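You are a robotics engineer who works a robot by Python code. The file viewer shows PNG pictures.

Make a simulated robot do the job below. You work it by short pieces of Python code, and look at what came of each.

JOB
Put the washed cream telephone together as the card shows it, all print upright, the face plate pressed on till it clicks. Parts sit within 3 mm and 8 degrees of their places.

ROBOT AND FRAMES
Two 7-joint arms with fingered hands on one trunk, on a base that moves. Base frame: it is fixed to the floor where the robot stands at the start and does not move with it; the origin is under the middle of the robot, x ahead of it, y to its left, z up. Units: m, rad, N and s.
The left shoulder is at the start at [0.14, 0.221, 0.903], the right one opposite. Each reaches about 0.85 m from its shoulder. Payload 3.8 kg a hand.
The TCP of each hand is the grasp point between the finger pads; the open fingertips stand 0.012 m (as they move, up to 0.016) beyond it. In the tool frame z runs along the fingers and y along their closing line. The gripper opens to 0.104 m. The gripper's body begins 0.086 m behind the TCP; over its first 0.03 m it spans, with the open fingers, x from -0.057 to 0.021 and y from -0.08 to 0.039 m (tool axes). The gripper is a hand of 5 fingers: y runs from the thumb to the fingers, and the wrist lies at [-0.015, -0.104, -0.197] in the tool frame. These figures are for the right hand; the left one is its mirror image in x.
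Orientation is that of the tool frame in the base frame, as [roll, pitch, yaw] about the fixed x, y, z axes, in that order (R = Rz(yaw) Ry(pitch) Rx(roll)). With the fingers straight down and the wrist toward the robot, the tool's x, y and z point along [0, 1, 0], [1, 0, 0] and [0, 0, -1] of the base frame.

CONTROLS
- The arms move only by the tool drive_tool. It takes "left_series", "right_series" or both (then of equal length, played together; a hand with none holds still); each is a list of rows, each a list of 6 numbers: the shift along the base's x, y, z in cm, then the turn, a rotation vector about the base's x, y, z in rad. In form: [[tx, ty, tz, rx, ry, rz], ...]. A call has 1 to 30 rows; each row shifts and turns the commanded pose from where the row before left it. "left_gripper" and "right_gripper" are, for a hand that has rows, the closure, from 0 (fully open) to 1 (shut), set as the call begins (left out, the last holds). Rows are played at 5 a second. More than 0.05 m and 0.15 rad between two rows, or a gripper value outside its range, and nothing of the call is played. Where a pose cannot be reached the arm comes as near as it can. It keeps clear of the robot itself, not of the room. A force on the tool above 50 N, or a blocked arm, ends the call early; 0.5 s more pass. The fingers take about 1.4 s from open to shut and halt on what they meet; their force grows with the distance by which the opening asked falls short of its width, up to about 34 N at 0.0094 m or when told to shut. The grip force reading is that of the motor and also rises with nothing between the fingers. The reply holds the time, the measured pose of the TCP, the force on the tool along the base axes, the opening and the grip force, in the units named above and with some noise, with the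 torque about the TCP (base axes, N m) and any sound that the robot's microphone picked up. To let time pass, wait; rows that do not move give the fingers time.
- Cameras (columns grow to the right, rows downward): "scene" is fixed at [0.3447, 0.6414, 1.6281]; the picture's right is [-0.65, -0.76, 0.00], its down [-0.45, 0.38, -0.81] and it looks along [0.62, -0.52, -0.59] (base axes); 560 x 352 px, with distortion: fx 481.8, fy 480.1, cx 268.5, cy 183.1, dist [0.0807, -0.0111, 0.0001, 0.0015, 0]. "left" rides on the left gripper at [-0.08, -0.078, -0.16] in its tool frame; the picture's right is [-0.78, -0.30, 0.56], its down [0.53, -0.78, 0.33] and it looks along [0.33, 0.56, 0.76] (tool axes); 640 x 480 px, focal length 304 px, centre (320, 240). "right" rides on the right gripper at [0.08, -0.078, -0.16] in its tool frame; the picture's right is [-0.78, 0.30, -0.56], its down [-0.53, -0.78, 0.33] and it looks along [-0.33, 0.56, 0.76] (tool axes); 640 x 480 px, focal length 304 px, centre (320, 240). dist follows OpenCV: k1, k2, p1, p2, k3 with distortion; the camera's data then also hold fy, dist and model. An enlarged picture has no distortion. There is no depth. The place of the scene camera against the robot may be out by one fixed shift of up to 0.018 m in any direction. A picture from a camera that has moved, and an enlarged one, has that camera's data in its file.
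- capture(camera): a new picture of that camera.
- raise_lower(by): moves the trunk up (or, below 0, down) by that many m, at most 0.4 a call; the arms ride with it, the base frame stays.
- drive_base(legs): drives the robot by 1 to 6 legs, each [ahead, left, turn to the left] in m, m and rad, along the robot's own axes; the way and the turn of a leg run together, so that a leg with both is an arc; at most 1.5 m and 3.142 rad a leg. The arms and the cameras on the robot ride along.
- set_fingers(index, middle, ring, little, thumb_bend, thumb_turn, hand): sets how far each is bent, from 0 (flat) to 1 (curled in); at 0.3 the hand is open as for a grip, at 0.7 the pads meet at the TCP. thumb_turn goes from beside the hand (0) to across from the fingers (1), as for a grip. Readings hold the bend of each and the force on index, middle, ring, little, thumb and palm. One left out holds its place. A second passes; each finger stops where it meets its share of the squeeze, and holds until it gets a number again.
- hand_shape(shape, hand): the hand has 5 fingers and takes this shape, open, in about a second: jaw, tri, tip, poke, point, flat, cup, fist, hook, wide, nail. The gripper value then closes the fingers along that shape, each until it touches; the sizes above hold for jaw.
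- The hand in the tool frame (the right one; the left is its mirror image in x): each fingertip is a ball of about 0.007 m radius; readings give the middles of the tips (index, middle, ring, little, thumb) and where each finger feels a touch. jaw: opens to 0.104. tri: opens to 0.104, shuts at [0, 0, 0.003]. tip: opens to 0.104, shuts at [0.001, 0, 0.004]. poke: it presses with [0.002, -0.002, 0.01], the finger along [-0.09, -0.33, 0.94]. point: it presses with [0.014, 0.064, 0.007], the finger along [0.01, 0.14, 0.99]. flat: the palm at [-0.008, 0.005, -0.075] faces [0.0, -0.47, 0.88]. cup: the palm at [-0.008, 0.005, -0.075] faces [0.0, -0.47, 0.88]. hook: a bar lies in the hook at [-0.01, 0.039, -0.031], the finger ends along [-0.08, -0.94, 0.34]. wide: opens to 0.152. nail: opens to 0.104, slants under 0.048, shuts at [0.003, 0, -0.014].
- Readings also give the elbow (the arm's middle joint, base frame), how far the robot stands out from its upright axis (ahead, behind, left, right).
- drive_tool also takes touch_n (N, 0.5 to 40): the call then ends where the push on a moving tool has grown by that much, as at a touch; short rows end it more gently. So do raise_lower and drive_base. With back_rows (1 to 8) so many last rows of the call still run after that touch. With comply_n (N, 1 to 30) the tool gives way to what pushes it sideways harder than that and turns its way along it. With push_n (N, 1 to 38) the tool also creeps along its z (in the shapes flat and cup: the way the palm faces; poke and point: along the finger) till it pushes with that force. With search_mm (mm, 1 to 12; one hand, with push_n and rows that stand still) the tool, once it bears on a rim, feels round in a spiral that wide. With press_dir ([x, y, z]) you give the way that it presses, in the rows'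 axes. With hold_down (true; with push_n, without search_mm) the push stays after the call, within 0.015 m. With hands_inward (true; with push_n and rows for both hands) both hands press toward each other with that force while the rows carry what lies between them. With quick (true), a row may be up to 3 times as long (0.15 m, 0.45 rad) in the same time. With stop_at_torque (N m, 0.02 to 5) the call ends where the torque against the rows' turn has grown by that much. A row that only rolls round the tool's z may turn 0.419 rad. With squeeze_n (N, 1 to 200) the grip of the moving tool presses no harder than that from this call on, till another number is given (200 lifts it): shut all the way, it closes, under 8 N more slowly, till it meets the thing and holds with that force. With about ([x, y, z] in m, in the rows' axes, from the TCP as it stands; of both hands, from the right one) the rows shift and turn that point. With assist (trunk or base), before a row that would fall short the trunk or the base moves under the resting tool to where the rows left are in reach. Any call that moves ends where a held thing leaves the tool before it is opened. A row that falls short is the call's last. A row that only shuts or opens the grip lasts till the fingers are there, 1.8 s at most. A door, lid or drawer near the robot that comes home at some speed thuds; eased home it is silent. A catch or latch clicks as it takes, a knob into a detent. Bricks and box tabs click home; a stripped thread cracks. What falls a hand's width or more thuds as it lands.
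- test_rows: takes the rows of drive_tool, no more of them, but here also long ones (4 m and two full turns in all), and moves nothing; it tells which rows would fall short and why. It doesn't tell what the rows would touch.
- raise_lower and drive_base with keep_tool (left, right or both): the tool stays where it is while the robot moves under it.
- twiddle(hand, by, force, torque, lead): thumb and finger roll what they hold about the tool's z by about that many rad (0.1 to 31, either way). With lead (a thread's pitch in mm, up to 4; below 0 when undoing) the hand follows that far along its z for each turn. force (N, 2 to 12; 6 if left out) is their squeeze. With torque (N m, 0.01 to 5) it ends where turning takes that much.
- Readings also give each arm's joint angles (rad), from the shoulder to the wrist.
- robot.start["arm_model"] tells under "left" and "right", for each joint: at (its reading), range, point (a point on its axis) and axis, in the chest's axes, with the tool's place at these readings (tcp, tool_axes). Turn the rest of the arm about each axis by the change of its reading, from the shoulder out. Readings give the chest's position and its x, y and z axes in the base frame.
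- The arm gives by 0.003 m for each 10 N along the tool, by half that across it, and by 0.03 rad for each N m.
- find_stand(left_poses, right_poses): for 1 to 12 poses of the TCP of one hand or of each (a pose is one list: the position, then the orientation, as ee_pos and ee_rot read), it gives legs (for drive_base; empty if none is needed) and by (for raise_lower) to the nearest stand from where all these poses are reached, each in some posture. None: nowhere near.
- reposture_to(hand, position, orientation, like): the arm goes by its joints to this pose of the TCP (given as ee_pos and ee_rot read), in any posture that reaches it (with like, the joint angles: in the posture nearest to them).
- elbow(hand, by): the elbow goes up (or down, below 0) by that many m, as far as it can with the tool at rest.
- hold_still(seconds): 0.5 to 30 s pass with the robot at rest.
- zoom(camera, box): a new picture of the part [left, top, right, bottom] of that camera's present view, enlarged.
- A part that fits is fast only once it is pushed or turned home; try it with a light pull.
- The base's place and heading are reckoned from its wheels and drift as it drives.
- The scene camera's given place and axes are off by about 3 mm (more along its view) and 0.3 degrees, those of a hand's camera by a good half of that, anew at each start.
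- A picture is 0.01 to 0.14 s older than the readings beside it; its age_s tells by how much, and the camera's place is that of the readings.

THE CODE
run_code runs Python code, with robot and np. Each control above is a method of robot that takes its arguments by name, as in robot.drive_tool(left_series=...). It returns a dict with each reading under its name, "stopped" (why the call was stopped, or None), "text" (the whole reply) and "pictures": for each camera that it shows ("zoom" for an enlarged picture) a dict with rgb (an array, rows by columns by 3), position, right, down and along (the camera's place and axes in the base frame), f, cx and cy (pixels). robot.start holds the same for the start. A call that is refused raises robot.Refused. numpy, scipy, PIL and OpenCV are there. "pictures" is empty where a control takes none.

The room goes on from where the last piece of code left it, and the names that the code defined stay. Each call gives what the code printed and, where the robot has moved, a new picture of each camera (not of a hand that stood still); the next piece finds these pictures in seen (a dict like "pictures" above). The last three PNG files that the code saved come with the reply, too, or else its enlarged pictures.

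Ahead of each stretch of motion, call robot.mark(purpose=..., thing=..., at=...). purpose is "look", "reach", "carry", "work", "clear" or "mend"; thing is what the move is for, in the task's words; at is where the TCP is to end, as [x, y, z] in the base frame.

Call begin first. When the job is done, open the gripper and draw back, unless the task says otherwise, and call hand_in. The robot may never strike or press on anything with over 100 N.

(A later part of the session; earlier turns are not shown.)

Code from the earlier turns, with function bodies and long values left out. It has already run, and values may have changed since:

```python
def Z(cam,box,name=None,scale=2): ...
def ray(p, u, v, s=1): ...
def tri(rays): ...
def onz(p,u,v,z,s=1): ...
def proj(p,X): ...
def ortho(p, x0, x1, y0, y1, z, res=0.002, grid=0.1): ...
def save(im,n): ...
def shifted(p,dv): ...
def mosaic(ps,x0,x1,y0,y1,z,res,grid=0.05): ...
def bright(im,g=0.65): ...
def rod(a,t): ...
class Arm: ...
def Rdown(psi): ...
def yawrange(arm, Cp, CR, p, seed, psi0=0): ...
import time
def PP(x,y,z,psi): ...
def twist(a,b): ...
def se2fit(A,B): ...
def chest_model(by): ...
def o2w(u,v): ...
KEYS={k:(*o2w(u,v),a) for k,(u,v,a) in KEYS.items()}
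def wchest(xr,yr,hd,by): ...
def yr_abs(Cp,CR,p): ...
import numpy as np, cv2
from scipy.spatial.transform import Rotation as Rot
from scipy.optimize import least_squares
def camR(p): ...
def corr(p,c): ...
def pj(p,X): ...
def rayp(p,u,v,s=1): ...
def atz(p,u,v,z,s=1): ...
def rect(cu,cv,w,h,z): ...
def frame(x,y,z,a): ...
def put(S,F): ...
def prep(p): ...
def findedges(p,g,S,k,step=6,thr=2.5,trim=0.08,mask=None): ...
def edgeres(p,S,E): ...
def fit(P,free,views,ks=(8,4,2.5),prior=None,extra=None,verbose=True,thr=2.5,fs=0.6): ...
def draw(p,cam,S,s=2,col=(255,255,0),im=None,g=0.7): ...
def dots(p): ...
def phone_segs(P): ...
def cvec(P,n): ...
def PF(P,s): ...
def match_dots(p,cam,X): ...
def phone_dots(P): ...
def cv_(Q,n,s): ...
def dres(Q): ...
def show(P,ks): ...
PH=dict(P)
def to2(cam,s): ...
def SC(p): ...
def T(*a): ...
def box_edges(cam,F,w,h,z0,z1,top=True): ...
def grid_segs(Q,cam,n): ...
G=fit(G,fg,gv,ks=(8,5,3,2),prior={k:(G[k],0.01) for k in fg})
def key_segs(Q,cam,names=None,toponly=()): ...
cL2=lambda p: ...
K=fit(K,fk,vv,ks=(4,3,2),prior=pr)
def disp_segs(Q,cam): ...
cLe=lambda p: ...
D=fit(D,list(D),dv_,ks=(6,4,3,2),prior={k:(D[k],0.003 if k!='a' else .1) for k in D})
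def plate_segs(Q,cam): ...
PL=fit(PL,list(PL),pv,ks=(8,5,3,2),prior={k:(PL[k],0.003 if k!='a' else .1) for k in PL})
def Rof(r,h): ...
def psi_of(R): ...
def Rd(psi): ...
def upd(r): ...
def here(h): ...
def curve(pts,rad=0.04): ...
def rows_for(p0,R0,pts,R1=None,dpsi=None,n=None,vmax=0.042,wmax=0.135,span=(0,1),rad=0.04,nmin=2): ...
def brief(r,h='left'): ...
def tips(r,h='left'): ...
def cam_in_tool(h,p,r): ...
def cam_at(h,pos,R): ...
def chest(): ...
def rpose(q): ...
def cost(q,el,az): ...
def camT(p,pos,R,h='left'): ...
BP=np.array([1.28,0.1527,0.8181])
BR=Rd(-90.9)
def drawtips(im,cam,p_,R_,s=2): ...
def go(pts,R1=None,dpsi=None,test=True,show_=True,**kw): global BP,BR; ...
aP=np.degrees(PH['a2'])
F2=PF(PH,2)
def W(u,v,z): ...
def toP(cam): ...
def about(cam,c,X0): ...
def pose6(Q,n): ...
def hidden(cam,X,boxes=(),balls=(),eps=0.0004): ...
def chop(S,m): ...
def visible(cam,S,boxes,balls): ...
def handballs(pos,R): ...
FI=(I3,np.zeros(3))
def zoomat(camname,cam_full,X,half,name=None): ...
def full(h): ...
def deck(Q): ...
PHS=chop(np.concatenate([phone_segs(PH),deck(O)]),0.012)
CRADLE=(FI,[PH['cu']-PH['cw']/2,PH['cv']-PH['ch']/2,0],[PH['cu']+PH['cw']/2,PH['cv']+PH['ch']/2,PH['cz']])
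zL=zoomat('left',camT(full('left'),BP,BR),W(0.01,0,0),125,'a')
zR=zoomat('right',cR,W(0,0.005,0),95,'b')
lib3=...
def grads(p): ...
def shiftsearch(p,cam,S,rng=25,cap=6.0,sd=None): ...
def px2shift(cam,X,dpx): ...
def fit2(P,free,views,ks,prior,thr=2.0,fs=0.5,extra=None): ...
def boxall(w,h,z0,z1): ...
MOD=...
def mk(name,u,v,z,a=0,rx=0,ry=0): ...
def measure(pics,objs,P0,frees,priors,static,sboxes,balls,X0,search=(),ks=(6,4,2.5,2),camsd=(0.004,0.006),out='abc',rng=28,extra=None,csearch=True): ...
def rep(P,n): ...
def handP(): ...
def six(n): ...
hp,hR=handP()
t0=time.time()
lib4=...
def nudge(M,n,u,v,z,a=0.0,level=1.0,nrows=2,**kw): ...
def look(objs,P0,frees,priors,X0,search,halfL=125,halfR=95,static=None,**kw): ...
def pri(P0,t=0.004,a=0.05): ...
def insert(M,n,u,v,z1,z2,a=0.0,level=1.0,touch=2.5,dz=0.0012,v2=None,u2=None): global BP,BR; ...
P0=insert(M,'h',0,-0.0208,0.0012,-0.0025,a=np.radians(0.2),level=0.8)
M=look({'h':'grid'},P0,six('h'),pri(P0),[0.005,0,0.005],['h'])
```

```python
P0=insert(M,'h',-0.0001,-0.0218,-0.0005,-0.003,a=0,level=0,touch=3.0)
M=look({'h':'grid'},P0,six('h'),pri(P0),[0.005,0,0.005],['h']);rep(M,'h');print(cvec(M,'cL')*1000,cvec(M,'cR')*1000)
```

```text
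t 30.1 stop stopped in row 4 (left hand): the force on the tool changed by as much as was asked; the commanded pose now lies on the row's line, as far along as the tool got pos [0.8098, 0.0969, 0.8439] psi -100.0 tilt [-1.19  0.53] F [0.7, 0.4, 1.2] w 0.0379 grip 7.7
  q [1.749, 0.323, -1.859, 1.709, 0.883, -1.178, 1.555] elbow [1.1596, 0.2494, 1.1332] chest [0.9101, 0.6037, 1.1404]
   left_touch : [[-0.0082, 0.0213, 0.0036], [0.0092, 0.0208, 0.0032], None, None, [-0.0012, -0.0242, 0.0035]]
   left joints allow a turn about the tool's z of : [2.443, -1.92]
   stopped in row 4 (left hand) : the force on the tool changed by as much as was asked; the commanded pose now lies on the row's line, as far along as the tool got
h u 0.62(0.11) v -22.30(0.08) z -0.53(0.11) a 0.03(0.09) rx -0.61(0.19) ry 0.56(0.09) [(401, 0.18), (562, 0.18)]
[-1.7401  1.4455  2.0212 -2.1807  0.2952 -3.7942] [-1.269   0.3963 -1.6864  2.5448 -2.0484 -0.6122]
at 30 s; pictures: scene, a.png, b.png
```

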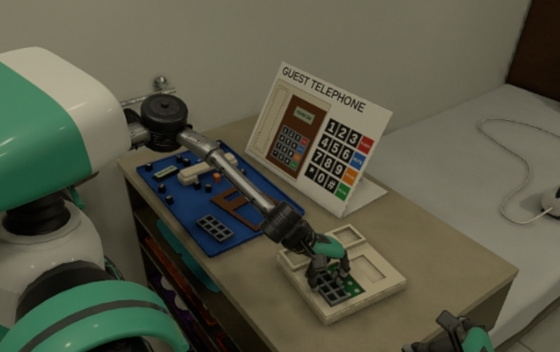

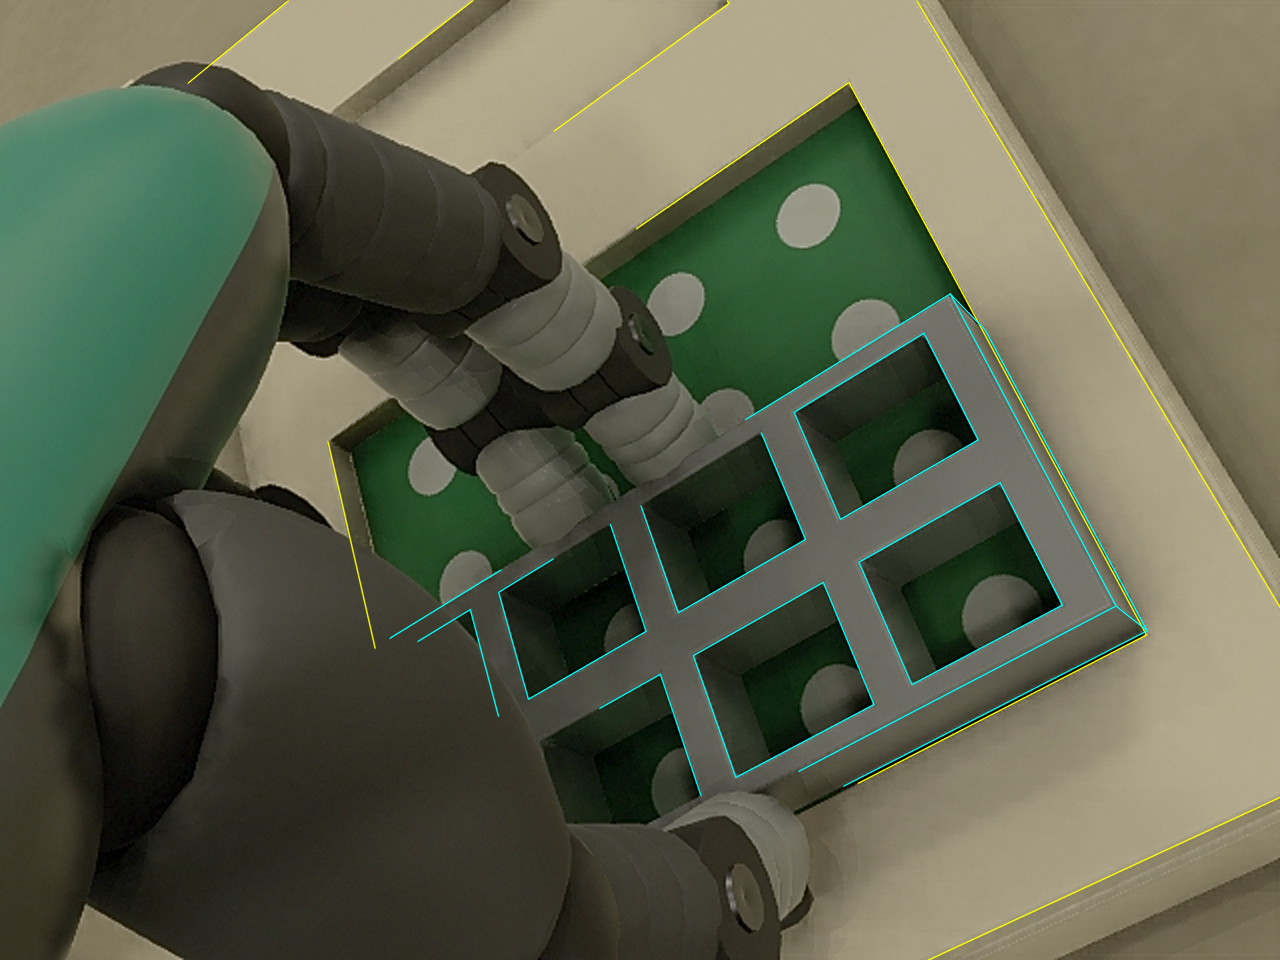

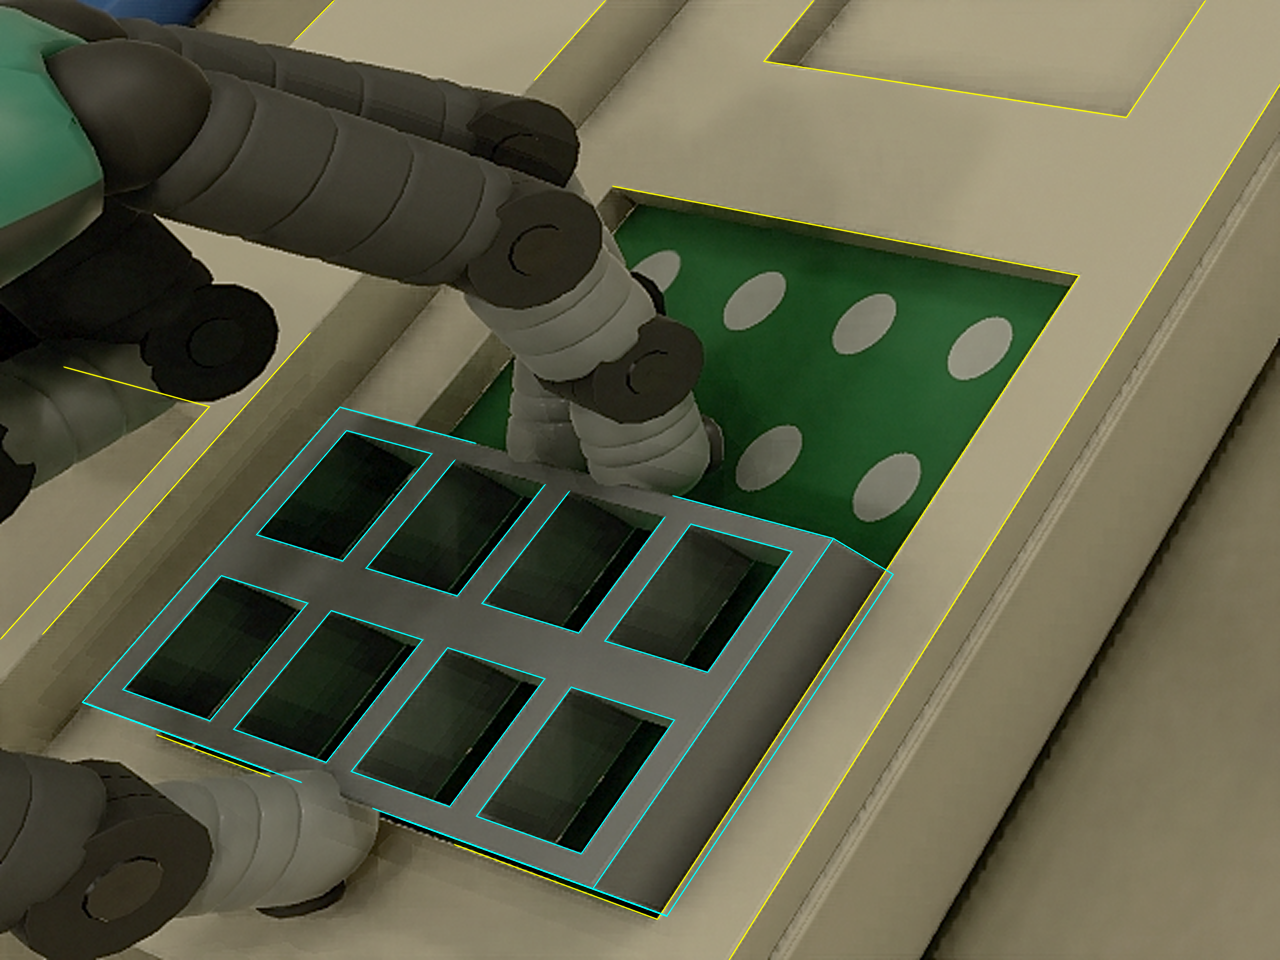

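```python
robot.mark(purpose='clear',thing='first key grid',at=list(BP+[0,0,0.01]))
r=upd(robot.drive_tool(left_series=[[0,0,0,0,0,0]],left_gripper=0.48));brief(r);tips(r)
P0=mk('h',0,-0.0223,-0.006)
M=look({'h':'grid'},P0,six('h'),pri(P0),[0.005,0,0.005],['h']);rep(M,'h');print(cvec(M,'cL')*1000,cvec(M,'cR')*1000)
```

```text
t 31.6 stop None pos [0.8115, 0.0977, 0.8431] psi -100.0 tilt [-1.21  0.42] F [-0.4, 0.3, -0.2] w 0.0553 grip 0.2
  q [1.749, 0.325, -1.859, 1.712, 0.881, -1.18, 1.557] elbow [1.1596, 0.2494, 1.1332] chest [0.91, 0.6036, 1.1404]
   left_mean force : [0.1, 0.04, 0.89]
   left_touch : [None, None, None, None, [-0.0048, -0.0408, 0.0114]]
   right_mean force : [0.08, -0.12, 0.0]
   left joints allow a turn about the tool's z of : [2.443, -1.92]
  tips [[-0.0084, 0.0335, 0.004], [0.0084, 0.0332, 0.0046], [0.0256, -0.0067, -0.0576], [0.0374, -0.0066, -0.0641], [0.0001, -0.0366, 0.0035]] bend [0.49, 0.49, 0.96, 0.98, 0.48, 1.0] ff [0.0, 0.0, 0.0, 0.0, 0.4, 0.0]
h u 0.45(0.12) v -22.21(0.08) z -5.01(0.11) a -0.16(0.09) rx -0.26(0.19) ry -0.17(0.08) [(432, 0.18), (612, 0.19)]
[-1.8826  0.8744  1.8446 -0.862  -1.1414 -3.8181] [-1.3757  0.3522 -1.7212  2.6503 -1.6327 -0.6139]
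at 32 s; pictures: scene, left, a.png, b.png
```

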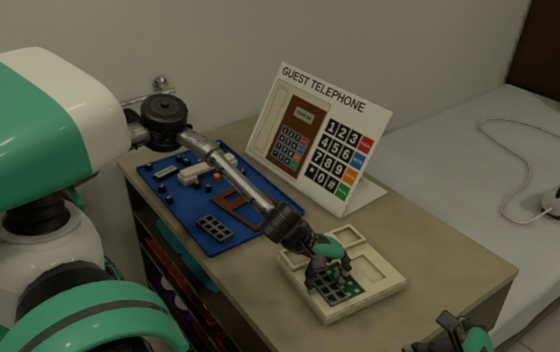

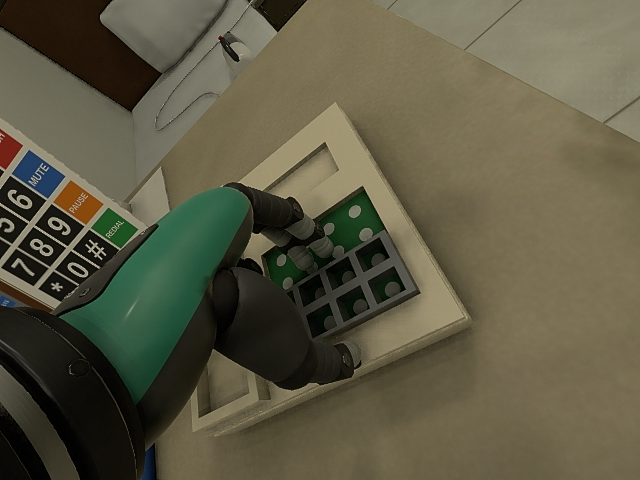

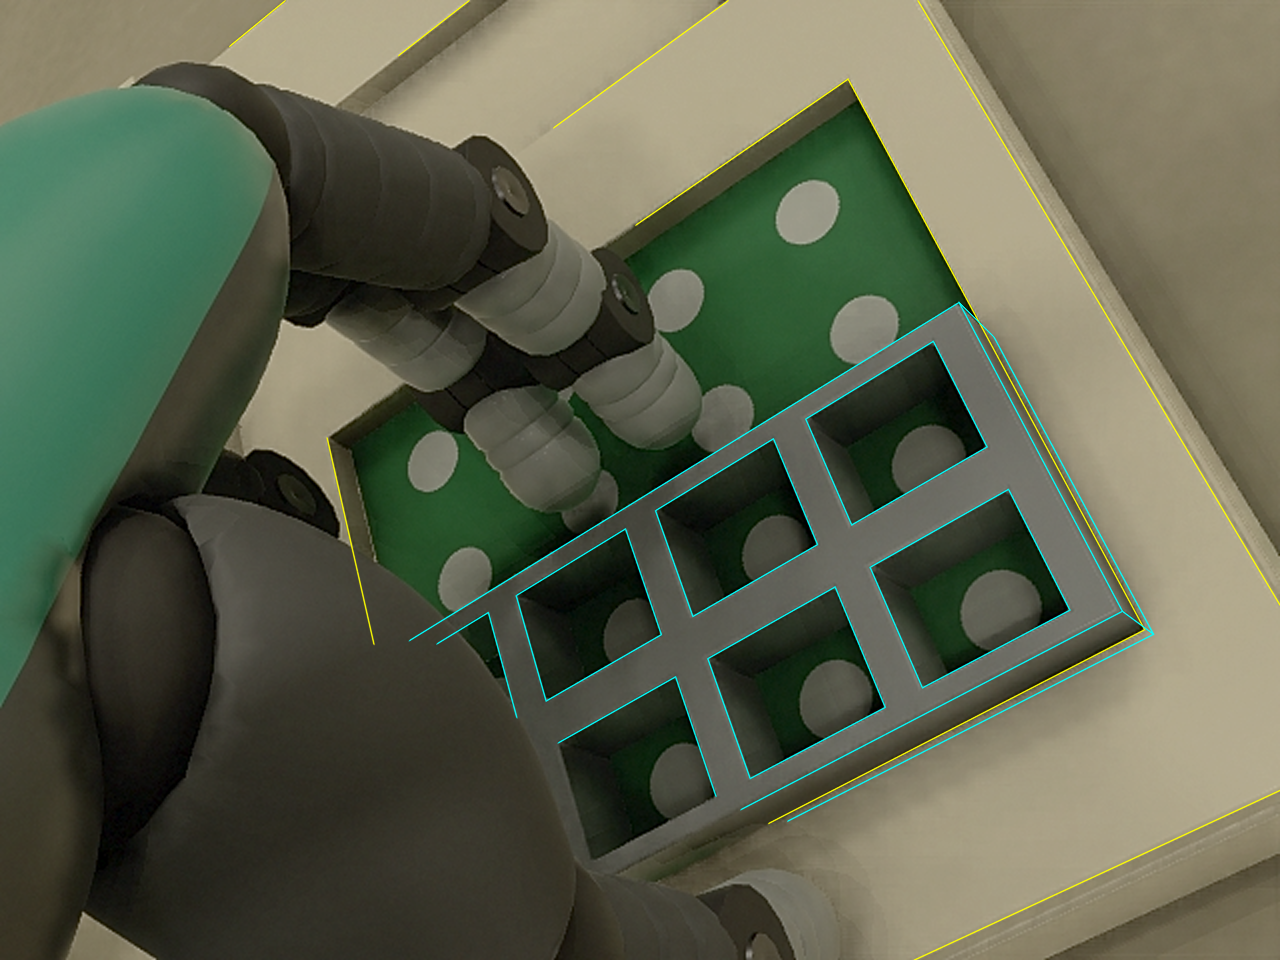

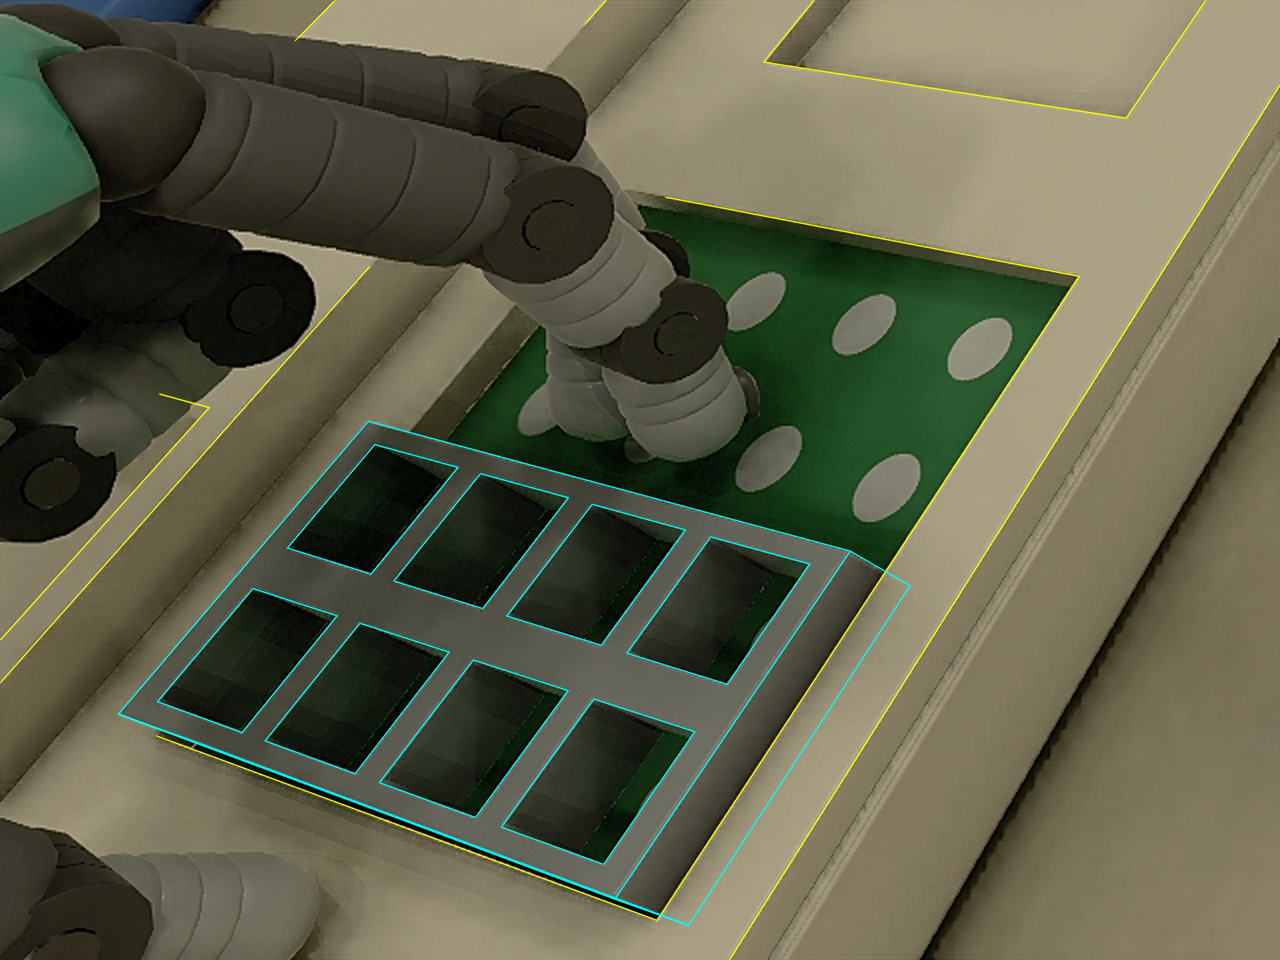

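```python
PLACED={'g1':dict(m='grid',u=M['hu'],v=M['hv'],z=-0.005,a=M['ha'])}
def rebase(M):
    global BP,BR
    hp,hR=handP();c=cvec(M,'cL');Rc=Rot.from_rotvec(c[3:]).as_matrix()
    BP=W(*(M['_X0']+Rc@(hp-M['_X0'])+c[:3]))
    for i in range(3):M['cL%d'%i]=0.0
rebase(M);print(BP)
def toPh(x,y,a): 
    q=(np.array([x,y,0])-F2[1])@F2[0];return dict(u=q[0],v=q[1],a=(a-PH['a2']+np.pi)%(2*np.pi)-np.pi)
ZT=-0.0278
TRAY={'k'+k:dict(m='key',z=ZT,**toPh(K[k+'x'],K[k+'y'],K[k+'a'])) for k in KEYS}
TRAY['g2']=dict(m='grid',z=ZT,**toPh(G['Ax'],G['Ay'],G['Aa']))
TRAY['disp']=dict(m='disp',z=ZT,**toPh(D['x'],D['y'],D['a']))
TRAY['plate']=dict(m='plate',z=ZT,**toPh(PL['x'],PL['y'],PL['a']))
MOD['disp']=dict(S=chop(np.concatenate([boxall(0.0652,0.024,0.0044,0.0142)[[0,1,2,3,8,9,10,11]],boxall(0.079,0.0344,0,0.0044)]),0.010),B=[([-0.0326,-0.012,0.004],[0.0326,0.012,0.0142]),([-0.0395,-0.0172,0],[0.0395,0.0172,0.0044])])
pS=boxall(0.1255,0.1835,0,0.007)+[0,0.032,0]
MOD['plate']=dict(S=chop(np.concatenate([pS,rect(0,0,0.1033,0.0904,0.007),rect(0,0.0898,0.0686,0.0267,0.007)]),0.014),
  B=[([-0.0627,-0.0597,0],[0.0627,-0.0452,0.007]),([-0.0627,0.0452,0],[0.0627,0.0764,0.007]),([-0.0627,0.1031,0],[0.0627,0.1237,0.007]),([-0.0627,-0.0597,0],[-0.0516,0.1237,0.007]),([0.0516,-0.0597,0],[0.0627,0.1237,0.007])])
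# phone body as occluder
ww,wh=PH['ww']/2,PH['wh']/2
BODY=[CRADLE,(FI,[ww,-0.0658,-0.03],[0.0648,0.1417,0]),(FI,[-0.1355,-0.0658,-0.03],[-ww,0.1417,0]),(FI,[-0.1355,-0.0658,-0.03],[0.0648,-wh,0]),(FI,[-0.1355,wh,-0.03],[0.0648,0.071,0])]
o=TRAY['g2'];ga=W(o['u'],o['v'],0)[:2];psA=aP+np.degrees(o['a'])-90;print(ga,psA)
robot.mark(purpose='reach',thing='second key grid',at=[ga[0],ga[1],0.818])
r=go([BP+[0,0,0.012]],n=1,test=False,show_=False)
r=go([[BP[0],BP[1],0.895],[ga[0],ga[1],0.885],[ga[0],ga[1],0.838]],Rd(psA),span=(0.12,0.9),left_gripper=0.0)
```

```text
[0.812  0.0959 0.8458]
[1.1382 0.16  ] -176.9970137092074
rows 16 t 35.9 stop None pos [1.1378, 0.1605, 0.8346] psi -177.0 tilt [0.13 0.35] F [-1.0, 0.1, 0.4] w 0.095 grip 0.0
  q [1.735, 1.375, -1.881, 1.855, 2.112, -0.956, -1.199] elbow [1.3942, 0.4271, 1.1296] chest [0.9102, 0.6048, 1.1438]
   left joints allow a turn about the tool's z of : [2.443, -3.316]
at 36 s; pictures: scene, left
```

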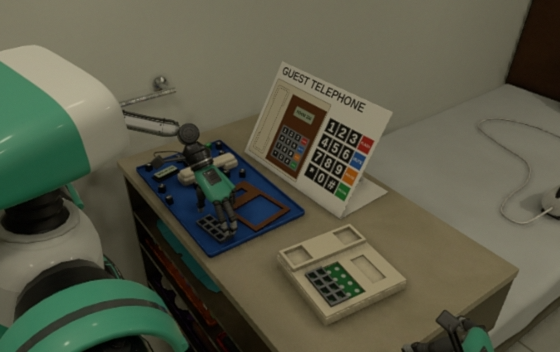

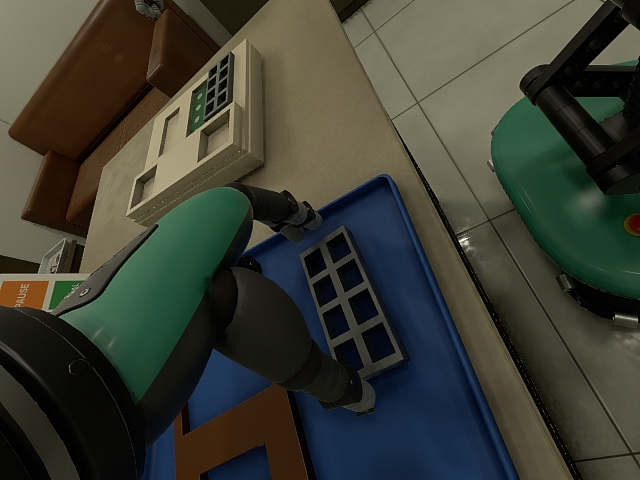

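```python
tips(r)
lib5=r'''
def statics(dic,skip=()):
    S=[];B=[]
    for n,o in dic.items():
        if n in skip:continue
        F=(Rot.from_euler('z',o['a']).as_matrix(),np.array([o['u'],o['v'],o['z']]))
        S.append(put(MOD[o['m']]['S'],F));B+=[(F,lo,hi) for lo,hi in MOD[o['m']]['B']]
    return (np.concatenate(S) if S else np.zeros((0,2,3))),B
def looktray(n,half=125,out='a',free_t=0.0008,**kw):
    "left camera only: place the hand against the tray map, and thing n against the hand"
    o=TRAY[n];X0=np.array([o['u'],o['v'],o['z']+0.012]);hp,hR=handP()
    zL=zoomat('left',camT(full('left'),BP,BR),W(*X0),half)
    S,B=statics(TRAY,skip=[n]);P0=mk('h',o['u'],o['v'],o['z'],o['a'])
    pr={'hu':(o['u'],free_t),'hv':(o['v'],free_t),'ha':(o['a'],0.04)}
    if 'RIM' in globals():S=np.concatenate([S,RIM])
    M=measure({'L':(zL,toP(camT(zL,BP,BR)))},{'h':o['m']},P0,list(pr),pr,S,B+HSB,handballs(hp,hR),X0,out=out,camsd=(0.004,0.005),**kw)
    M['_X0']=X0;M['_pics']={'L':(zL,None)};return M
def inhand(M,n='h',ztop=0.0):
    "pose of thing n in the tool frame"
    hp,hR=handP();c=cvec(M,'cL');Rc=Rot.from_rotvec(c[3:]).as_matrix();hp=M['_X0']+Rc@(hp-M['_X0'])+c[:3];hR=Rc@hR
    Ro,to=pose6(M,n);return hR.T@(to+Ro@[0,0,ztop]-hp),hR.T@Ro
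'''
open('vlib5.py','w').write(lib5);exec(lib5)
HSB=[]
M=looktray('g2',150);rep(M,'h');print(TRAY['g2'],cvec(M,'cL')*1000);t_,R_=inhand(M,'h',0.012);print(t_,R_)
```

```text
tips [[-0.0092, 0.0589, 0.0017], [0.0073, 0.059, 0.0033], [0.0249, -0.0071, -0.0555], [0.0359, -0.0078, -0.0613], [-0.0008, -0.0596, 0.0006]] bend [0.31, 0.3, 0.95, 0.96, 0.34, 0.97] ff [0.0, 0.1, 0.1, 0.0, 0.0, 0.0]
h u -308.94(0.64) v -145.61(0.56) z -27.80(0.00) a 13.65(0.27) rx 0.00(0.00) ry 0.00(0.00) [(315, 0.08)]
{'m': 'grid', 'z': -0.0278, 'u': np.float64(-0.3090573194225998), 'v': np.float64(-0.14546056923134176), 'a': np.float64(0.23741475264935996)} [-1.7105  1.2335 -0.8474 -0.7617  1.0551 -0.359 ]
[-0.0018  0.0015  0.019 ] [[ 0.0012  1.     -0.0005]
 [ 1.     -0.0012 -0.0012]
 [-0.0012 -0.0005 -1.    ]]
at 38 s; pictures: a.png
```

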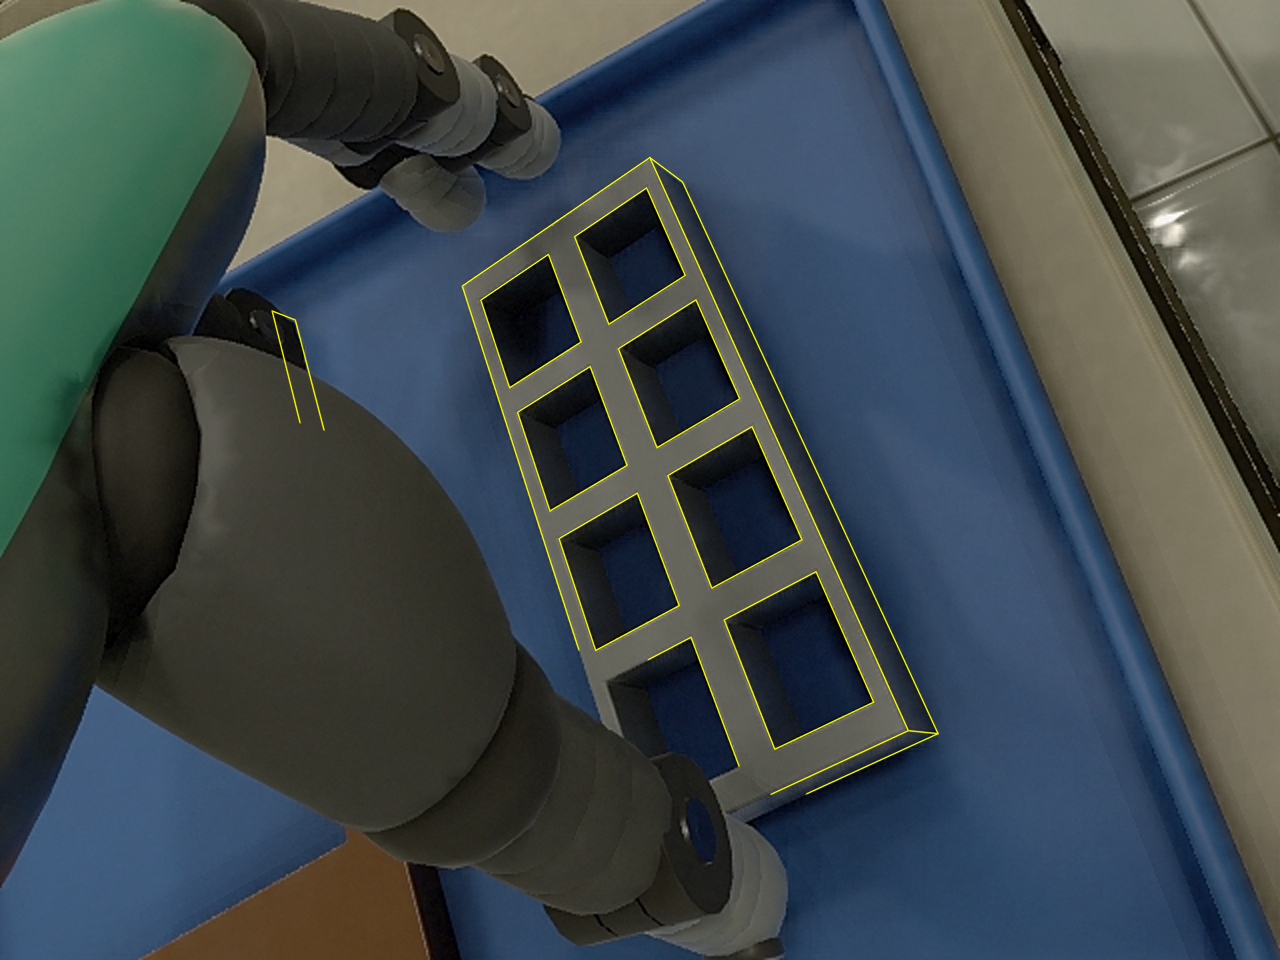

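```python
rebase(M)
d=BR@(t_-np.array([-0.001,-0.0003,-0.0002]));print(d)
rows=[[d[0]*100,d[1]*100,-0.5,0,0,0]]+[[0,0,(d[2]+0.005)*100/4,0,0,0]]*4
r=upd(robot.drive_tool(left_series=rows,touch_n=2.5));brief(r);tips(r);BP=BP+d
M=looktray('g2',150);rep(M,'h');print(cvec(M,'cL')*1000);t_,R_=inhand(M,'h',0.012);print(t_)
```

```text
[-0.0018  0.0007 -0.0192]
t 41.3 stop None pos [1.1365, 0.16, 0.8162] psi -176.9 tilt [0.13 0.41] F [-0.1, 0.0, 0.6] w 0.095 grip 0.1
  q [1.691, 1.358, -1.892, 1.838, 2.112, -0.915, -1.227] elbow [1.394, 0.4197, 1.126] chest [0.9101, 0.6047, 1.1438]
   left_touch : [None, [0.0128, 0.0615, 0.0112], None, None, None]
   left joints allow a turn about the tool's z of : [2.443, -3.316]
  tips [[-0.0092, 0.0589, 0.0017], [0.0073, 0.059, 0.0033], [0.0249, -0.0071, -0.0555], [0.0359, -0.0078, -0.0613], [-0.0008, -0.0596, 0.0006]] bend [0.31, 0.3, 0.95, 0.96, 0.34, 0.97] ff [0.0, 0.6, 0.0, 0.0, 0.0, 0.1]
h u -309.02(0.78) v -145.45(0.78) z -27.80(0.00) a 13.69(0.30) rx 0.00(0.00) ry 0.00(0.00) [(292, 0.11)]
[-0.894  -0.2261 -0.7507 -1.4531  0.3336 -0.0243]
[-0.0008  0.0006 -0.001 ]
at 41 s; pictures: scene, left, a.png
```

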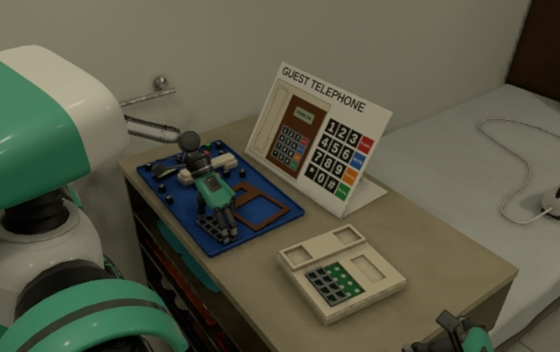

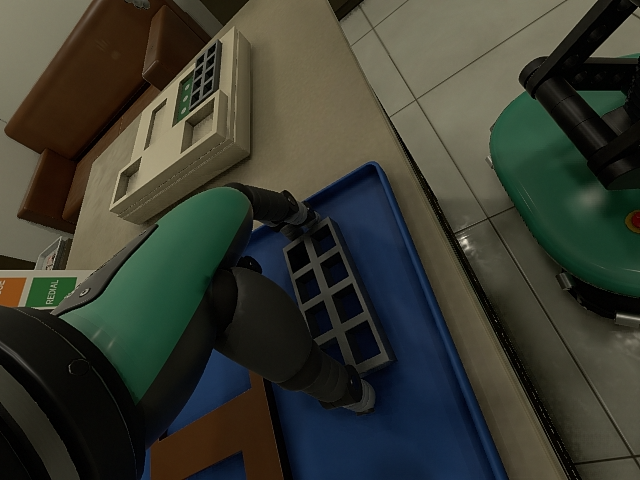

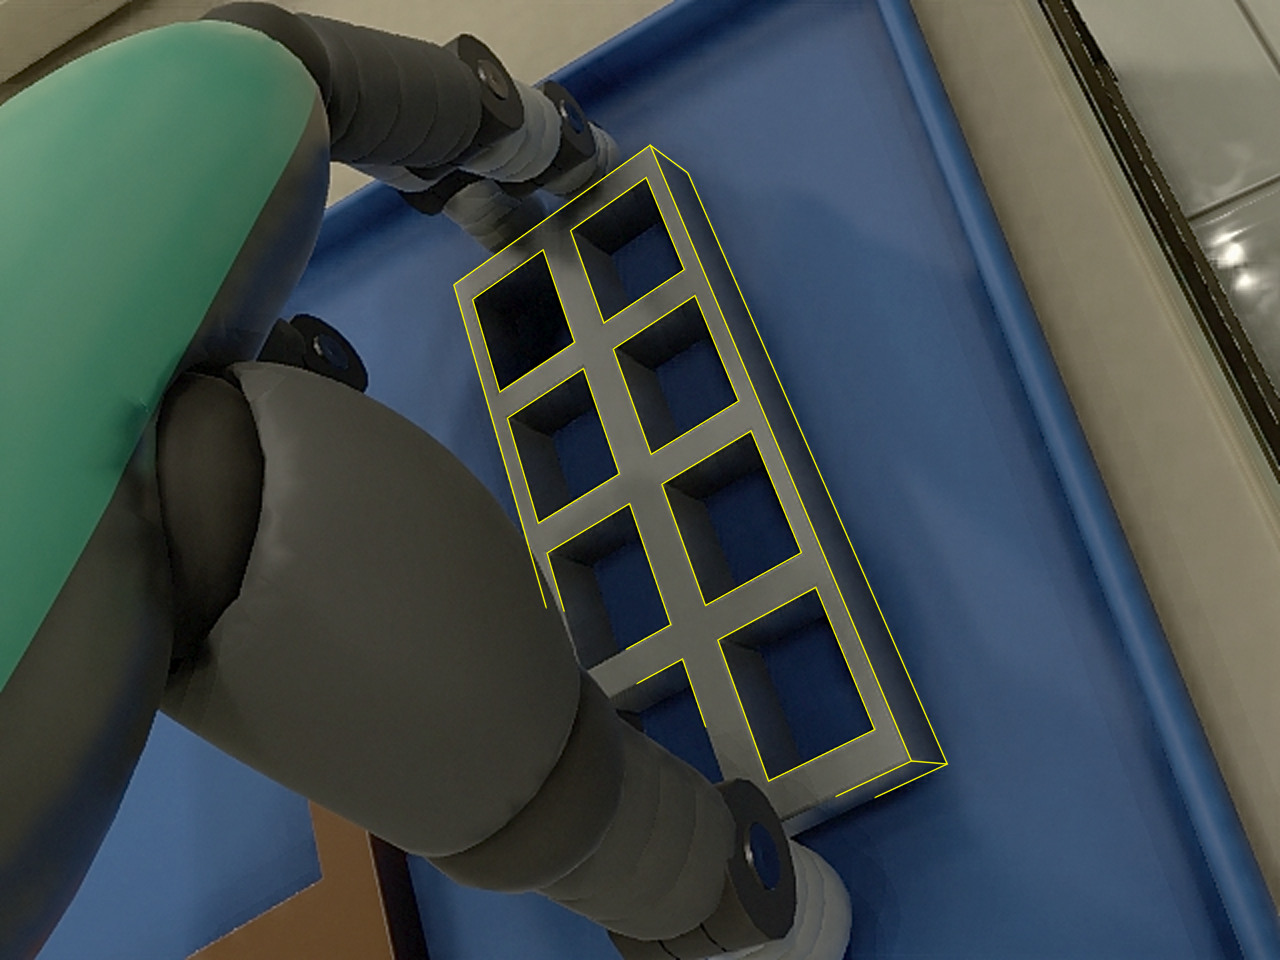

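```python
rebase(M)
r=upd(robot.drive_tool(left_series=[[0,0,0.03,0,0,0]],left_gripper=1.0,squeeze_n=8));BP=BP+[0,0,0.0003];brief(r);tips(r)
M=looktray('g2',150,free_t=0.002);rep(M,'h');t_,R_=inhand(M,'h',0.012);print(t_,R_)
```

```text
t 44.8 stop None pos [1.1353, 0.1608, 0.8163] psi -176.9 tilt [0.13 0.35] F [0.0, -0.2, 1.9] w 0.0933 grip 8.1
  q [1.691, 1.354, -1.89, 1.834, 2.112, -0.913, -1.225] elbow [1.3934, 0.4187, 1.1258] chest [0.91, 0.6049, 1.1439]
   left_touch : [[-0.0087, 0.0511, 0.0006], [0.0087, 0.0523, 0.0064], None, None, [-0.0007, -0.0496, -0.0012]]
   left joints allow a turn about the tool's z of : [2.443, -3.316]
  tips [[-0.0092, 0.0559, 0.0032], [0.0077, 0.0558, 0.0039], [0.025, -0.0071, -0.0606], [0.036, -0.0066, -0.0664], [0.0011, -0.056, 0.002]] bend [0.34, 0.32, 0.98, 1.0, 0.35, 0.98] ff [6.8, 3.4, 0.0, 0.0, 9.6, 0.1]
h u -309.08(1.79) v -145.44(1.79) z -27.80(0.00) a 13.34(0.31) rx 0.00(0.00) ry 0.00(0.00) [(280, 0.11)]
[-0.0007  0.0004 -0.0007] [[-0.0047  1.     -0.0001]
 [ 1.      0.0047 -0.0026]
 [-0.0026 -0.0001 -1.    ]]
at 45 s; pictures: scene, a.png
```

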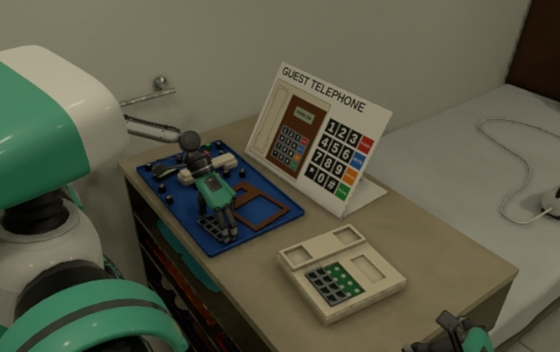

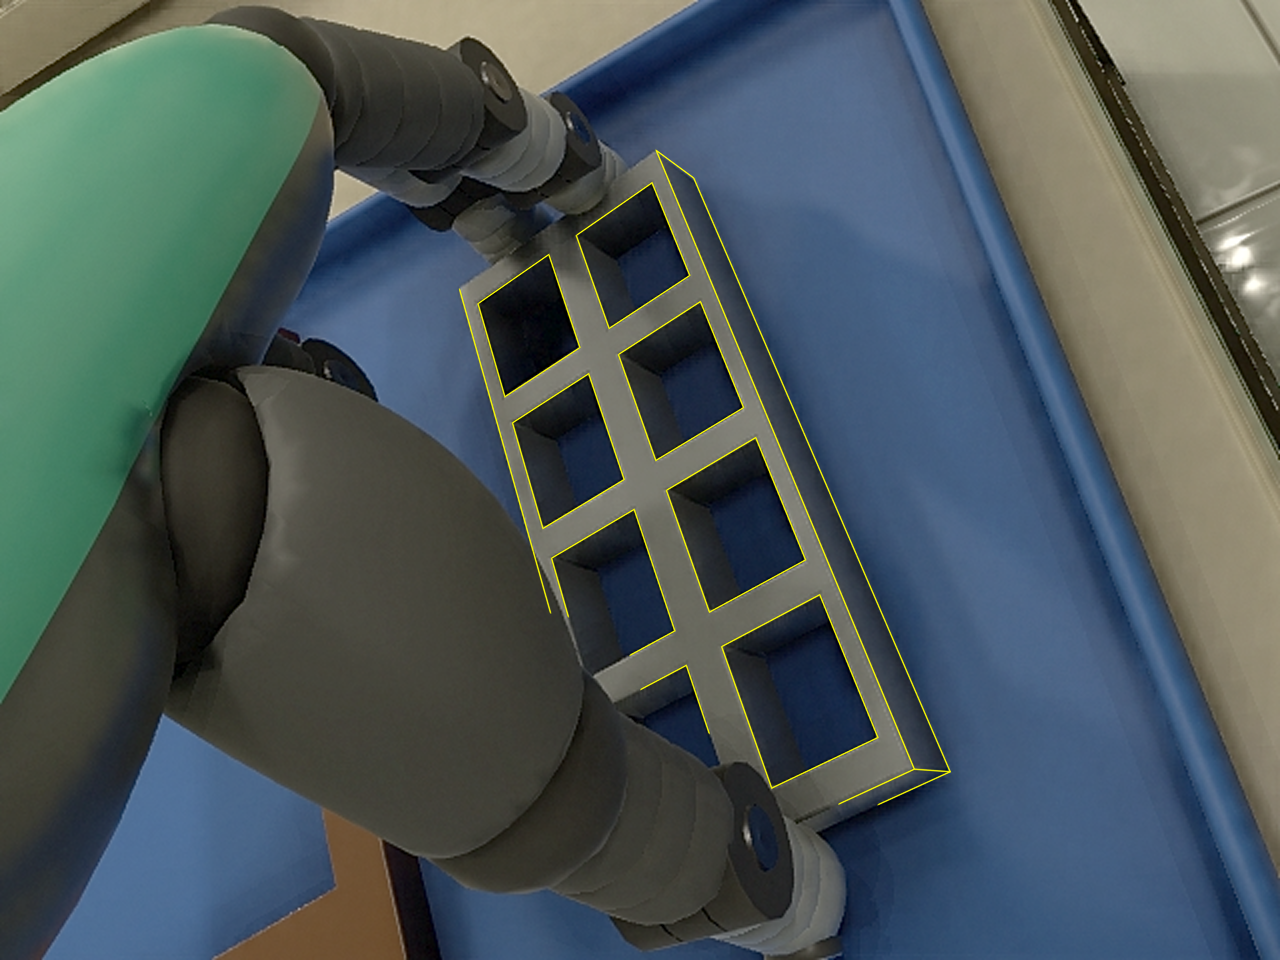

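```python
tg=W(0,0.0222,0.02)
robot.mark(purpose='carry',thing='second key grid',at=list(W(0,0.0222,0.012)))
r=go([BP+[0,0,0.015]],n=3,test=False);tips(r)
def held(model,t_tool,R_tool,half=150,out='a'):
    "pose of the held thing in the tool frame, from the left camera"
    hp,hR=handP();Ro=hR@R_tool;to=hp+hR@t_tool;e=Rot.from_matrix(Ro).as_euler('xyz');P0=mk('h',*to,e[2],e[0],e[1])
    zL=zoomat('left',camT(full('left'),BP,BR),W(*to),half)
    M=measure({'L':(zL,toP(camT(zL,BP,BR)))},{'h':model},P0,six('h'),pri(P0,0.003,0.06),np.zeros((0,2,3)),[],handballs(hp,hR),to,search=['h'],camsd=(1e-6,1e-6),out=out,csearch=False)
    M['_X0']=to;return M
t0_,R0_=inhand(M)
M=held('grid',t0_,R0_);rep(M,'h');print(inhand(M,'h',0.012))
```

```text
rows 3 t 45.7 stop None pos [1.1357, 0.1619, 0.8325] psi -176.9 tilt [0.13 0.35] F [-0.2, 0.0, 0.8] w 0.0934 grip 8.0
  q [1.712, 1.374, -1.868, 1.859, 2.103, -0.948, -1.194] elbow [1.3958, 0.4263, 1.1264] chest [0.9101, 0.6048, 1.1438]
   left_touch : [[-0.0089, 0.0511, 0.0005], [0.0094, 0.0505, 0.0043], None, None, [-0.0002, -0.0505, -0.0002]]
   left joints allow a turn about the tool's z of : [2.443, -3.316]
  tips [[-0.0092, 0.0559, 0.0032], [0.0077, 0.0558, 0.0039], [0.0241, -0.0048, -0.065], [0.0378, -0.0065, -0.0702], [-0.0006, -0.0554, 0.0017]] bend [0.34, 0.32, 1.0, 1.0, 0.35, 0.98] ff [6.5, 3.0, 0.0, 0.1, 9.5, 0.0]
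h u -308.89(0.21) v -145.26(0.27) z -13.49(0.43) a 13.34(0.15) rx -0.51(0.34) ry -0.84(0.36) [(278, 0.13)]
(array([-0.0006,  0.0005,  0.    ]), array([[-0.0046,  0.9999,  0.009 ],
       [ 0.9999,  0.0048, -0.0146],
       [-0.0146,  0.0089, -0.9999]]))
at 46 s; pictures: scene, left, a.png
```

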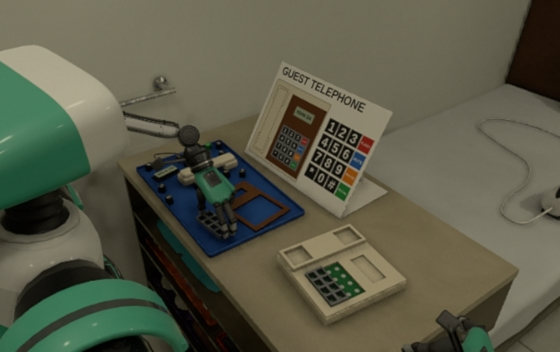

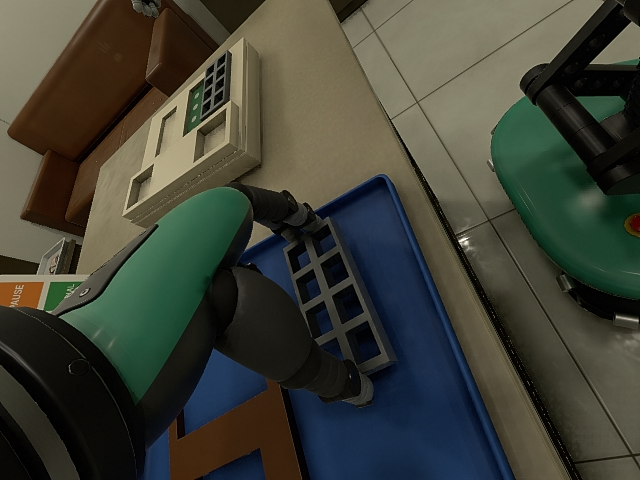

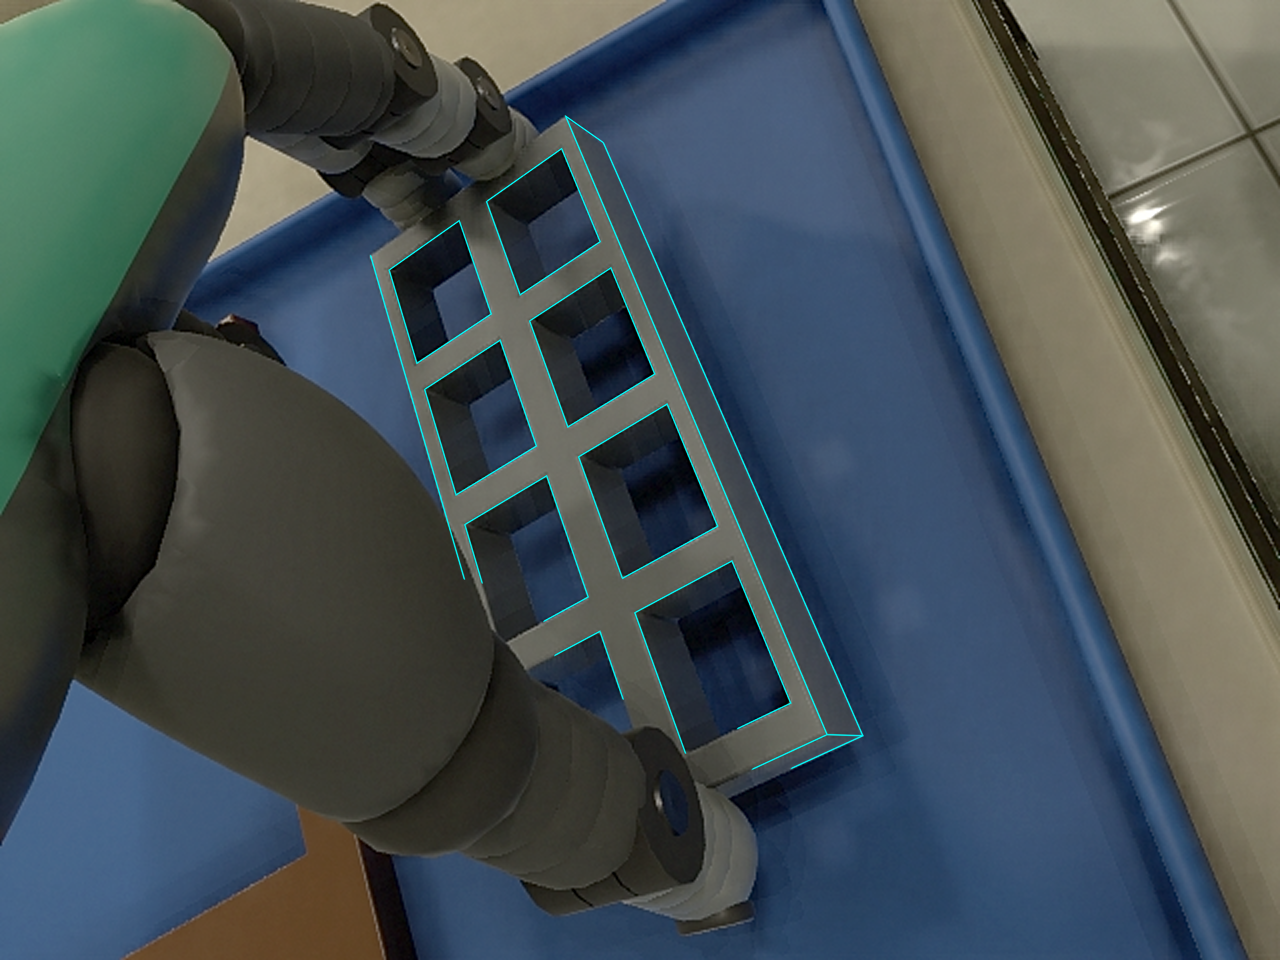

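```python
def hand_for(t_tool,R_tool,u,v,z,a=0.0,level=True):
    "hand pose that puts the held thing's origin at (u,v,z,a)"
    Ro=F2[0]@Rot.from_euler('z',a).as_matrix();Rh=Ro@R_tool.T
    if not level:Rh=Rd(psi_of(Rh))
    return W(u,v,z)-Rh@t_tool,Rh
t0_,R0_=inhand(M)
tg,Rt=hand_for(t0_,R0_,0.001,0.0222,0.011,level=False);print(tg,psi_of(Rt))
r=go([[BP[0],BP[1],0.89],[tg[0],tg[1],0.89],tg],Rt,span=(0.1,0.85),vmax=0.036)
tips(r)
def pred(t_tool,R_tool):
    hp,hR=handP();Ro=hR@R_tool;e=Rot.from_matrix(Ro).as_euler('xyz');return mk('h',*(hp+hR@t_tool),e[2],e[0],e[1])
def lookphone(model,P0,X0,halfL=125,halfR=95,loose=(),search=('h',),t=0.004,a=0.06,extra_pri=None,**kw):
    "both hand cameras: held thing h and the loose placed things against the phone"
    X0=np.array(X0,float);hp,hR=handP()
    zL=zoomat('left',camT(full('left'),BP,BR),W(*X0),halfL)
    cR=robot.capture(camera='right')['pictures']['right'];zR=zoomat('right',cR,W(*X0),halfR)
    pics={'L':(zL,toP(camT(zL,BP,BR))),'R':(zR,toP(corr(zR,cvec(PH,'R'))))}
    return measphone(pics,model,P0,X0,loose,search,t,a,extra_pri,**kw)
def measphone(pics,model,P0,X0,loose=(),search=('h',),t=0.004,a=0.06,extra_pri=None,**kw):
    hp,hR=handP();P0=dict(P0);objs={};pr={}
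    if model:objs['h']=model;pr=pri(P0,t,a)
    for n in loose:
        o=PLACED[n];objs[n]=o['m'];P0.update(mk(n,o['u'],o['v'],o['z'],o['a']));pr.update({n+'u':(o['u'],0.0005),n+'v':(o['v'],0.0008),n+'a':(o['a'],0.01)})
    if extra_pri:pr.update(extra_pri)
    S,B=statics(PLACED,skip=loose)
    M=measure(pics,objs,P0,list(pr),pr,np.concatenate([PHS,S]),BODY+B,handballs(hp,hR),X0,search=[s for s in search if s in objs],**kw)
    M['_X0']=X0;M['_pics']=pics
    if model:rep(M,'h')
    for n in loose: print(' ',n,'%.2f %.2f %.2f'%(M[n+'u']*1e3,M[n+'v']*1e3,M[n+'a']*57.3),end='')
    print('  cL',(cvec(M,'cL')*1e3).round(1),'cR',(cvec(M,'cR')*1e3).round(1))
    return M
M=lookphone('grid',pred(t0_,R0_),[0,0.015,0.008],halfL=140,loose=['g1'])
```

```text
[0.8032 0.0514 0.8569] 169.67243625599622
rows 16 t 49.4 stop None pos [0.7991, 0.0534, 0.8557] psi 169.7 tilt [-0.02  0.06] F [0.4, -0.1, -1.2] w 0.0948 grip 8.4
  q [1.674, 0.225, -1.759, 1.002, 2.215, -1.002, -1.091] elbow [1.1294, 0.246, 1.117] chest [0.9104, 0.6047, 1.1406]
   left_touch : [[-0.0094, 0.0495, -0.0002], [0.0078, 0.0495, 0.0044], None, None, [0.0007, -0.051, -0.0006]]
   left joints allow a turn about the tool's z of : [0.349, -0.698]
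  tips [[-0.0096, 0.0547, 0.0036], [0.007, 0.0549, 0.0035], [0.0252, -0.0045, -0.0661], [0.0375, -0.0056, -0.0709], [0.0015, -0.0569, 0.0021]] bend [0.34, 0.33, 1.0, 1.0, 0.34, 0.98] ff [6.6, 2.8, 0.0, 0.1, 9.5, 0.1]
h u 2.84(0.10) v 21.73(0.09) z 11.66(0.14) a -0.55(0.11) rx 1.95(0.31) ry -0.75(0.19) [(800, 0.22), (676, 0.24)]
  g1 0.42 -22.12 -0.14  cL [ 2.7 -1.   0.8  1.6 -3.2 -0.2] cR [-1.7  0.5 -1.8  2.6 -0.1 -0.3]
at 49 s; pictures: scene, left, a.png, b.png
```

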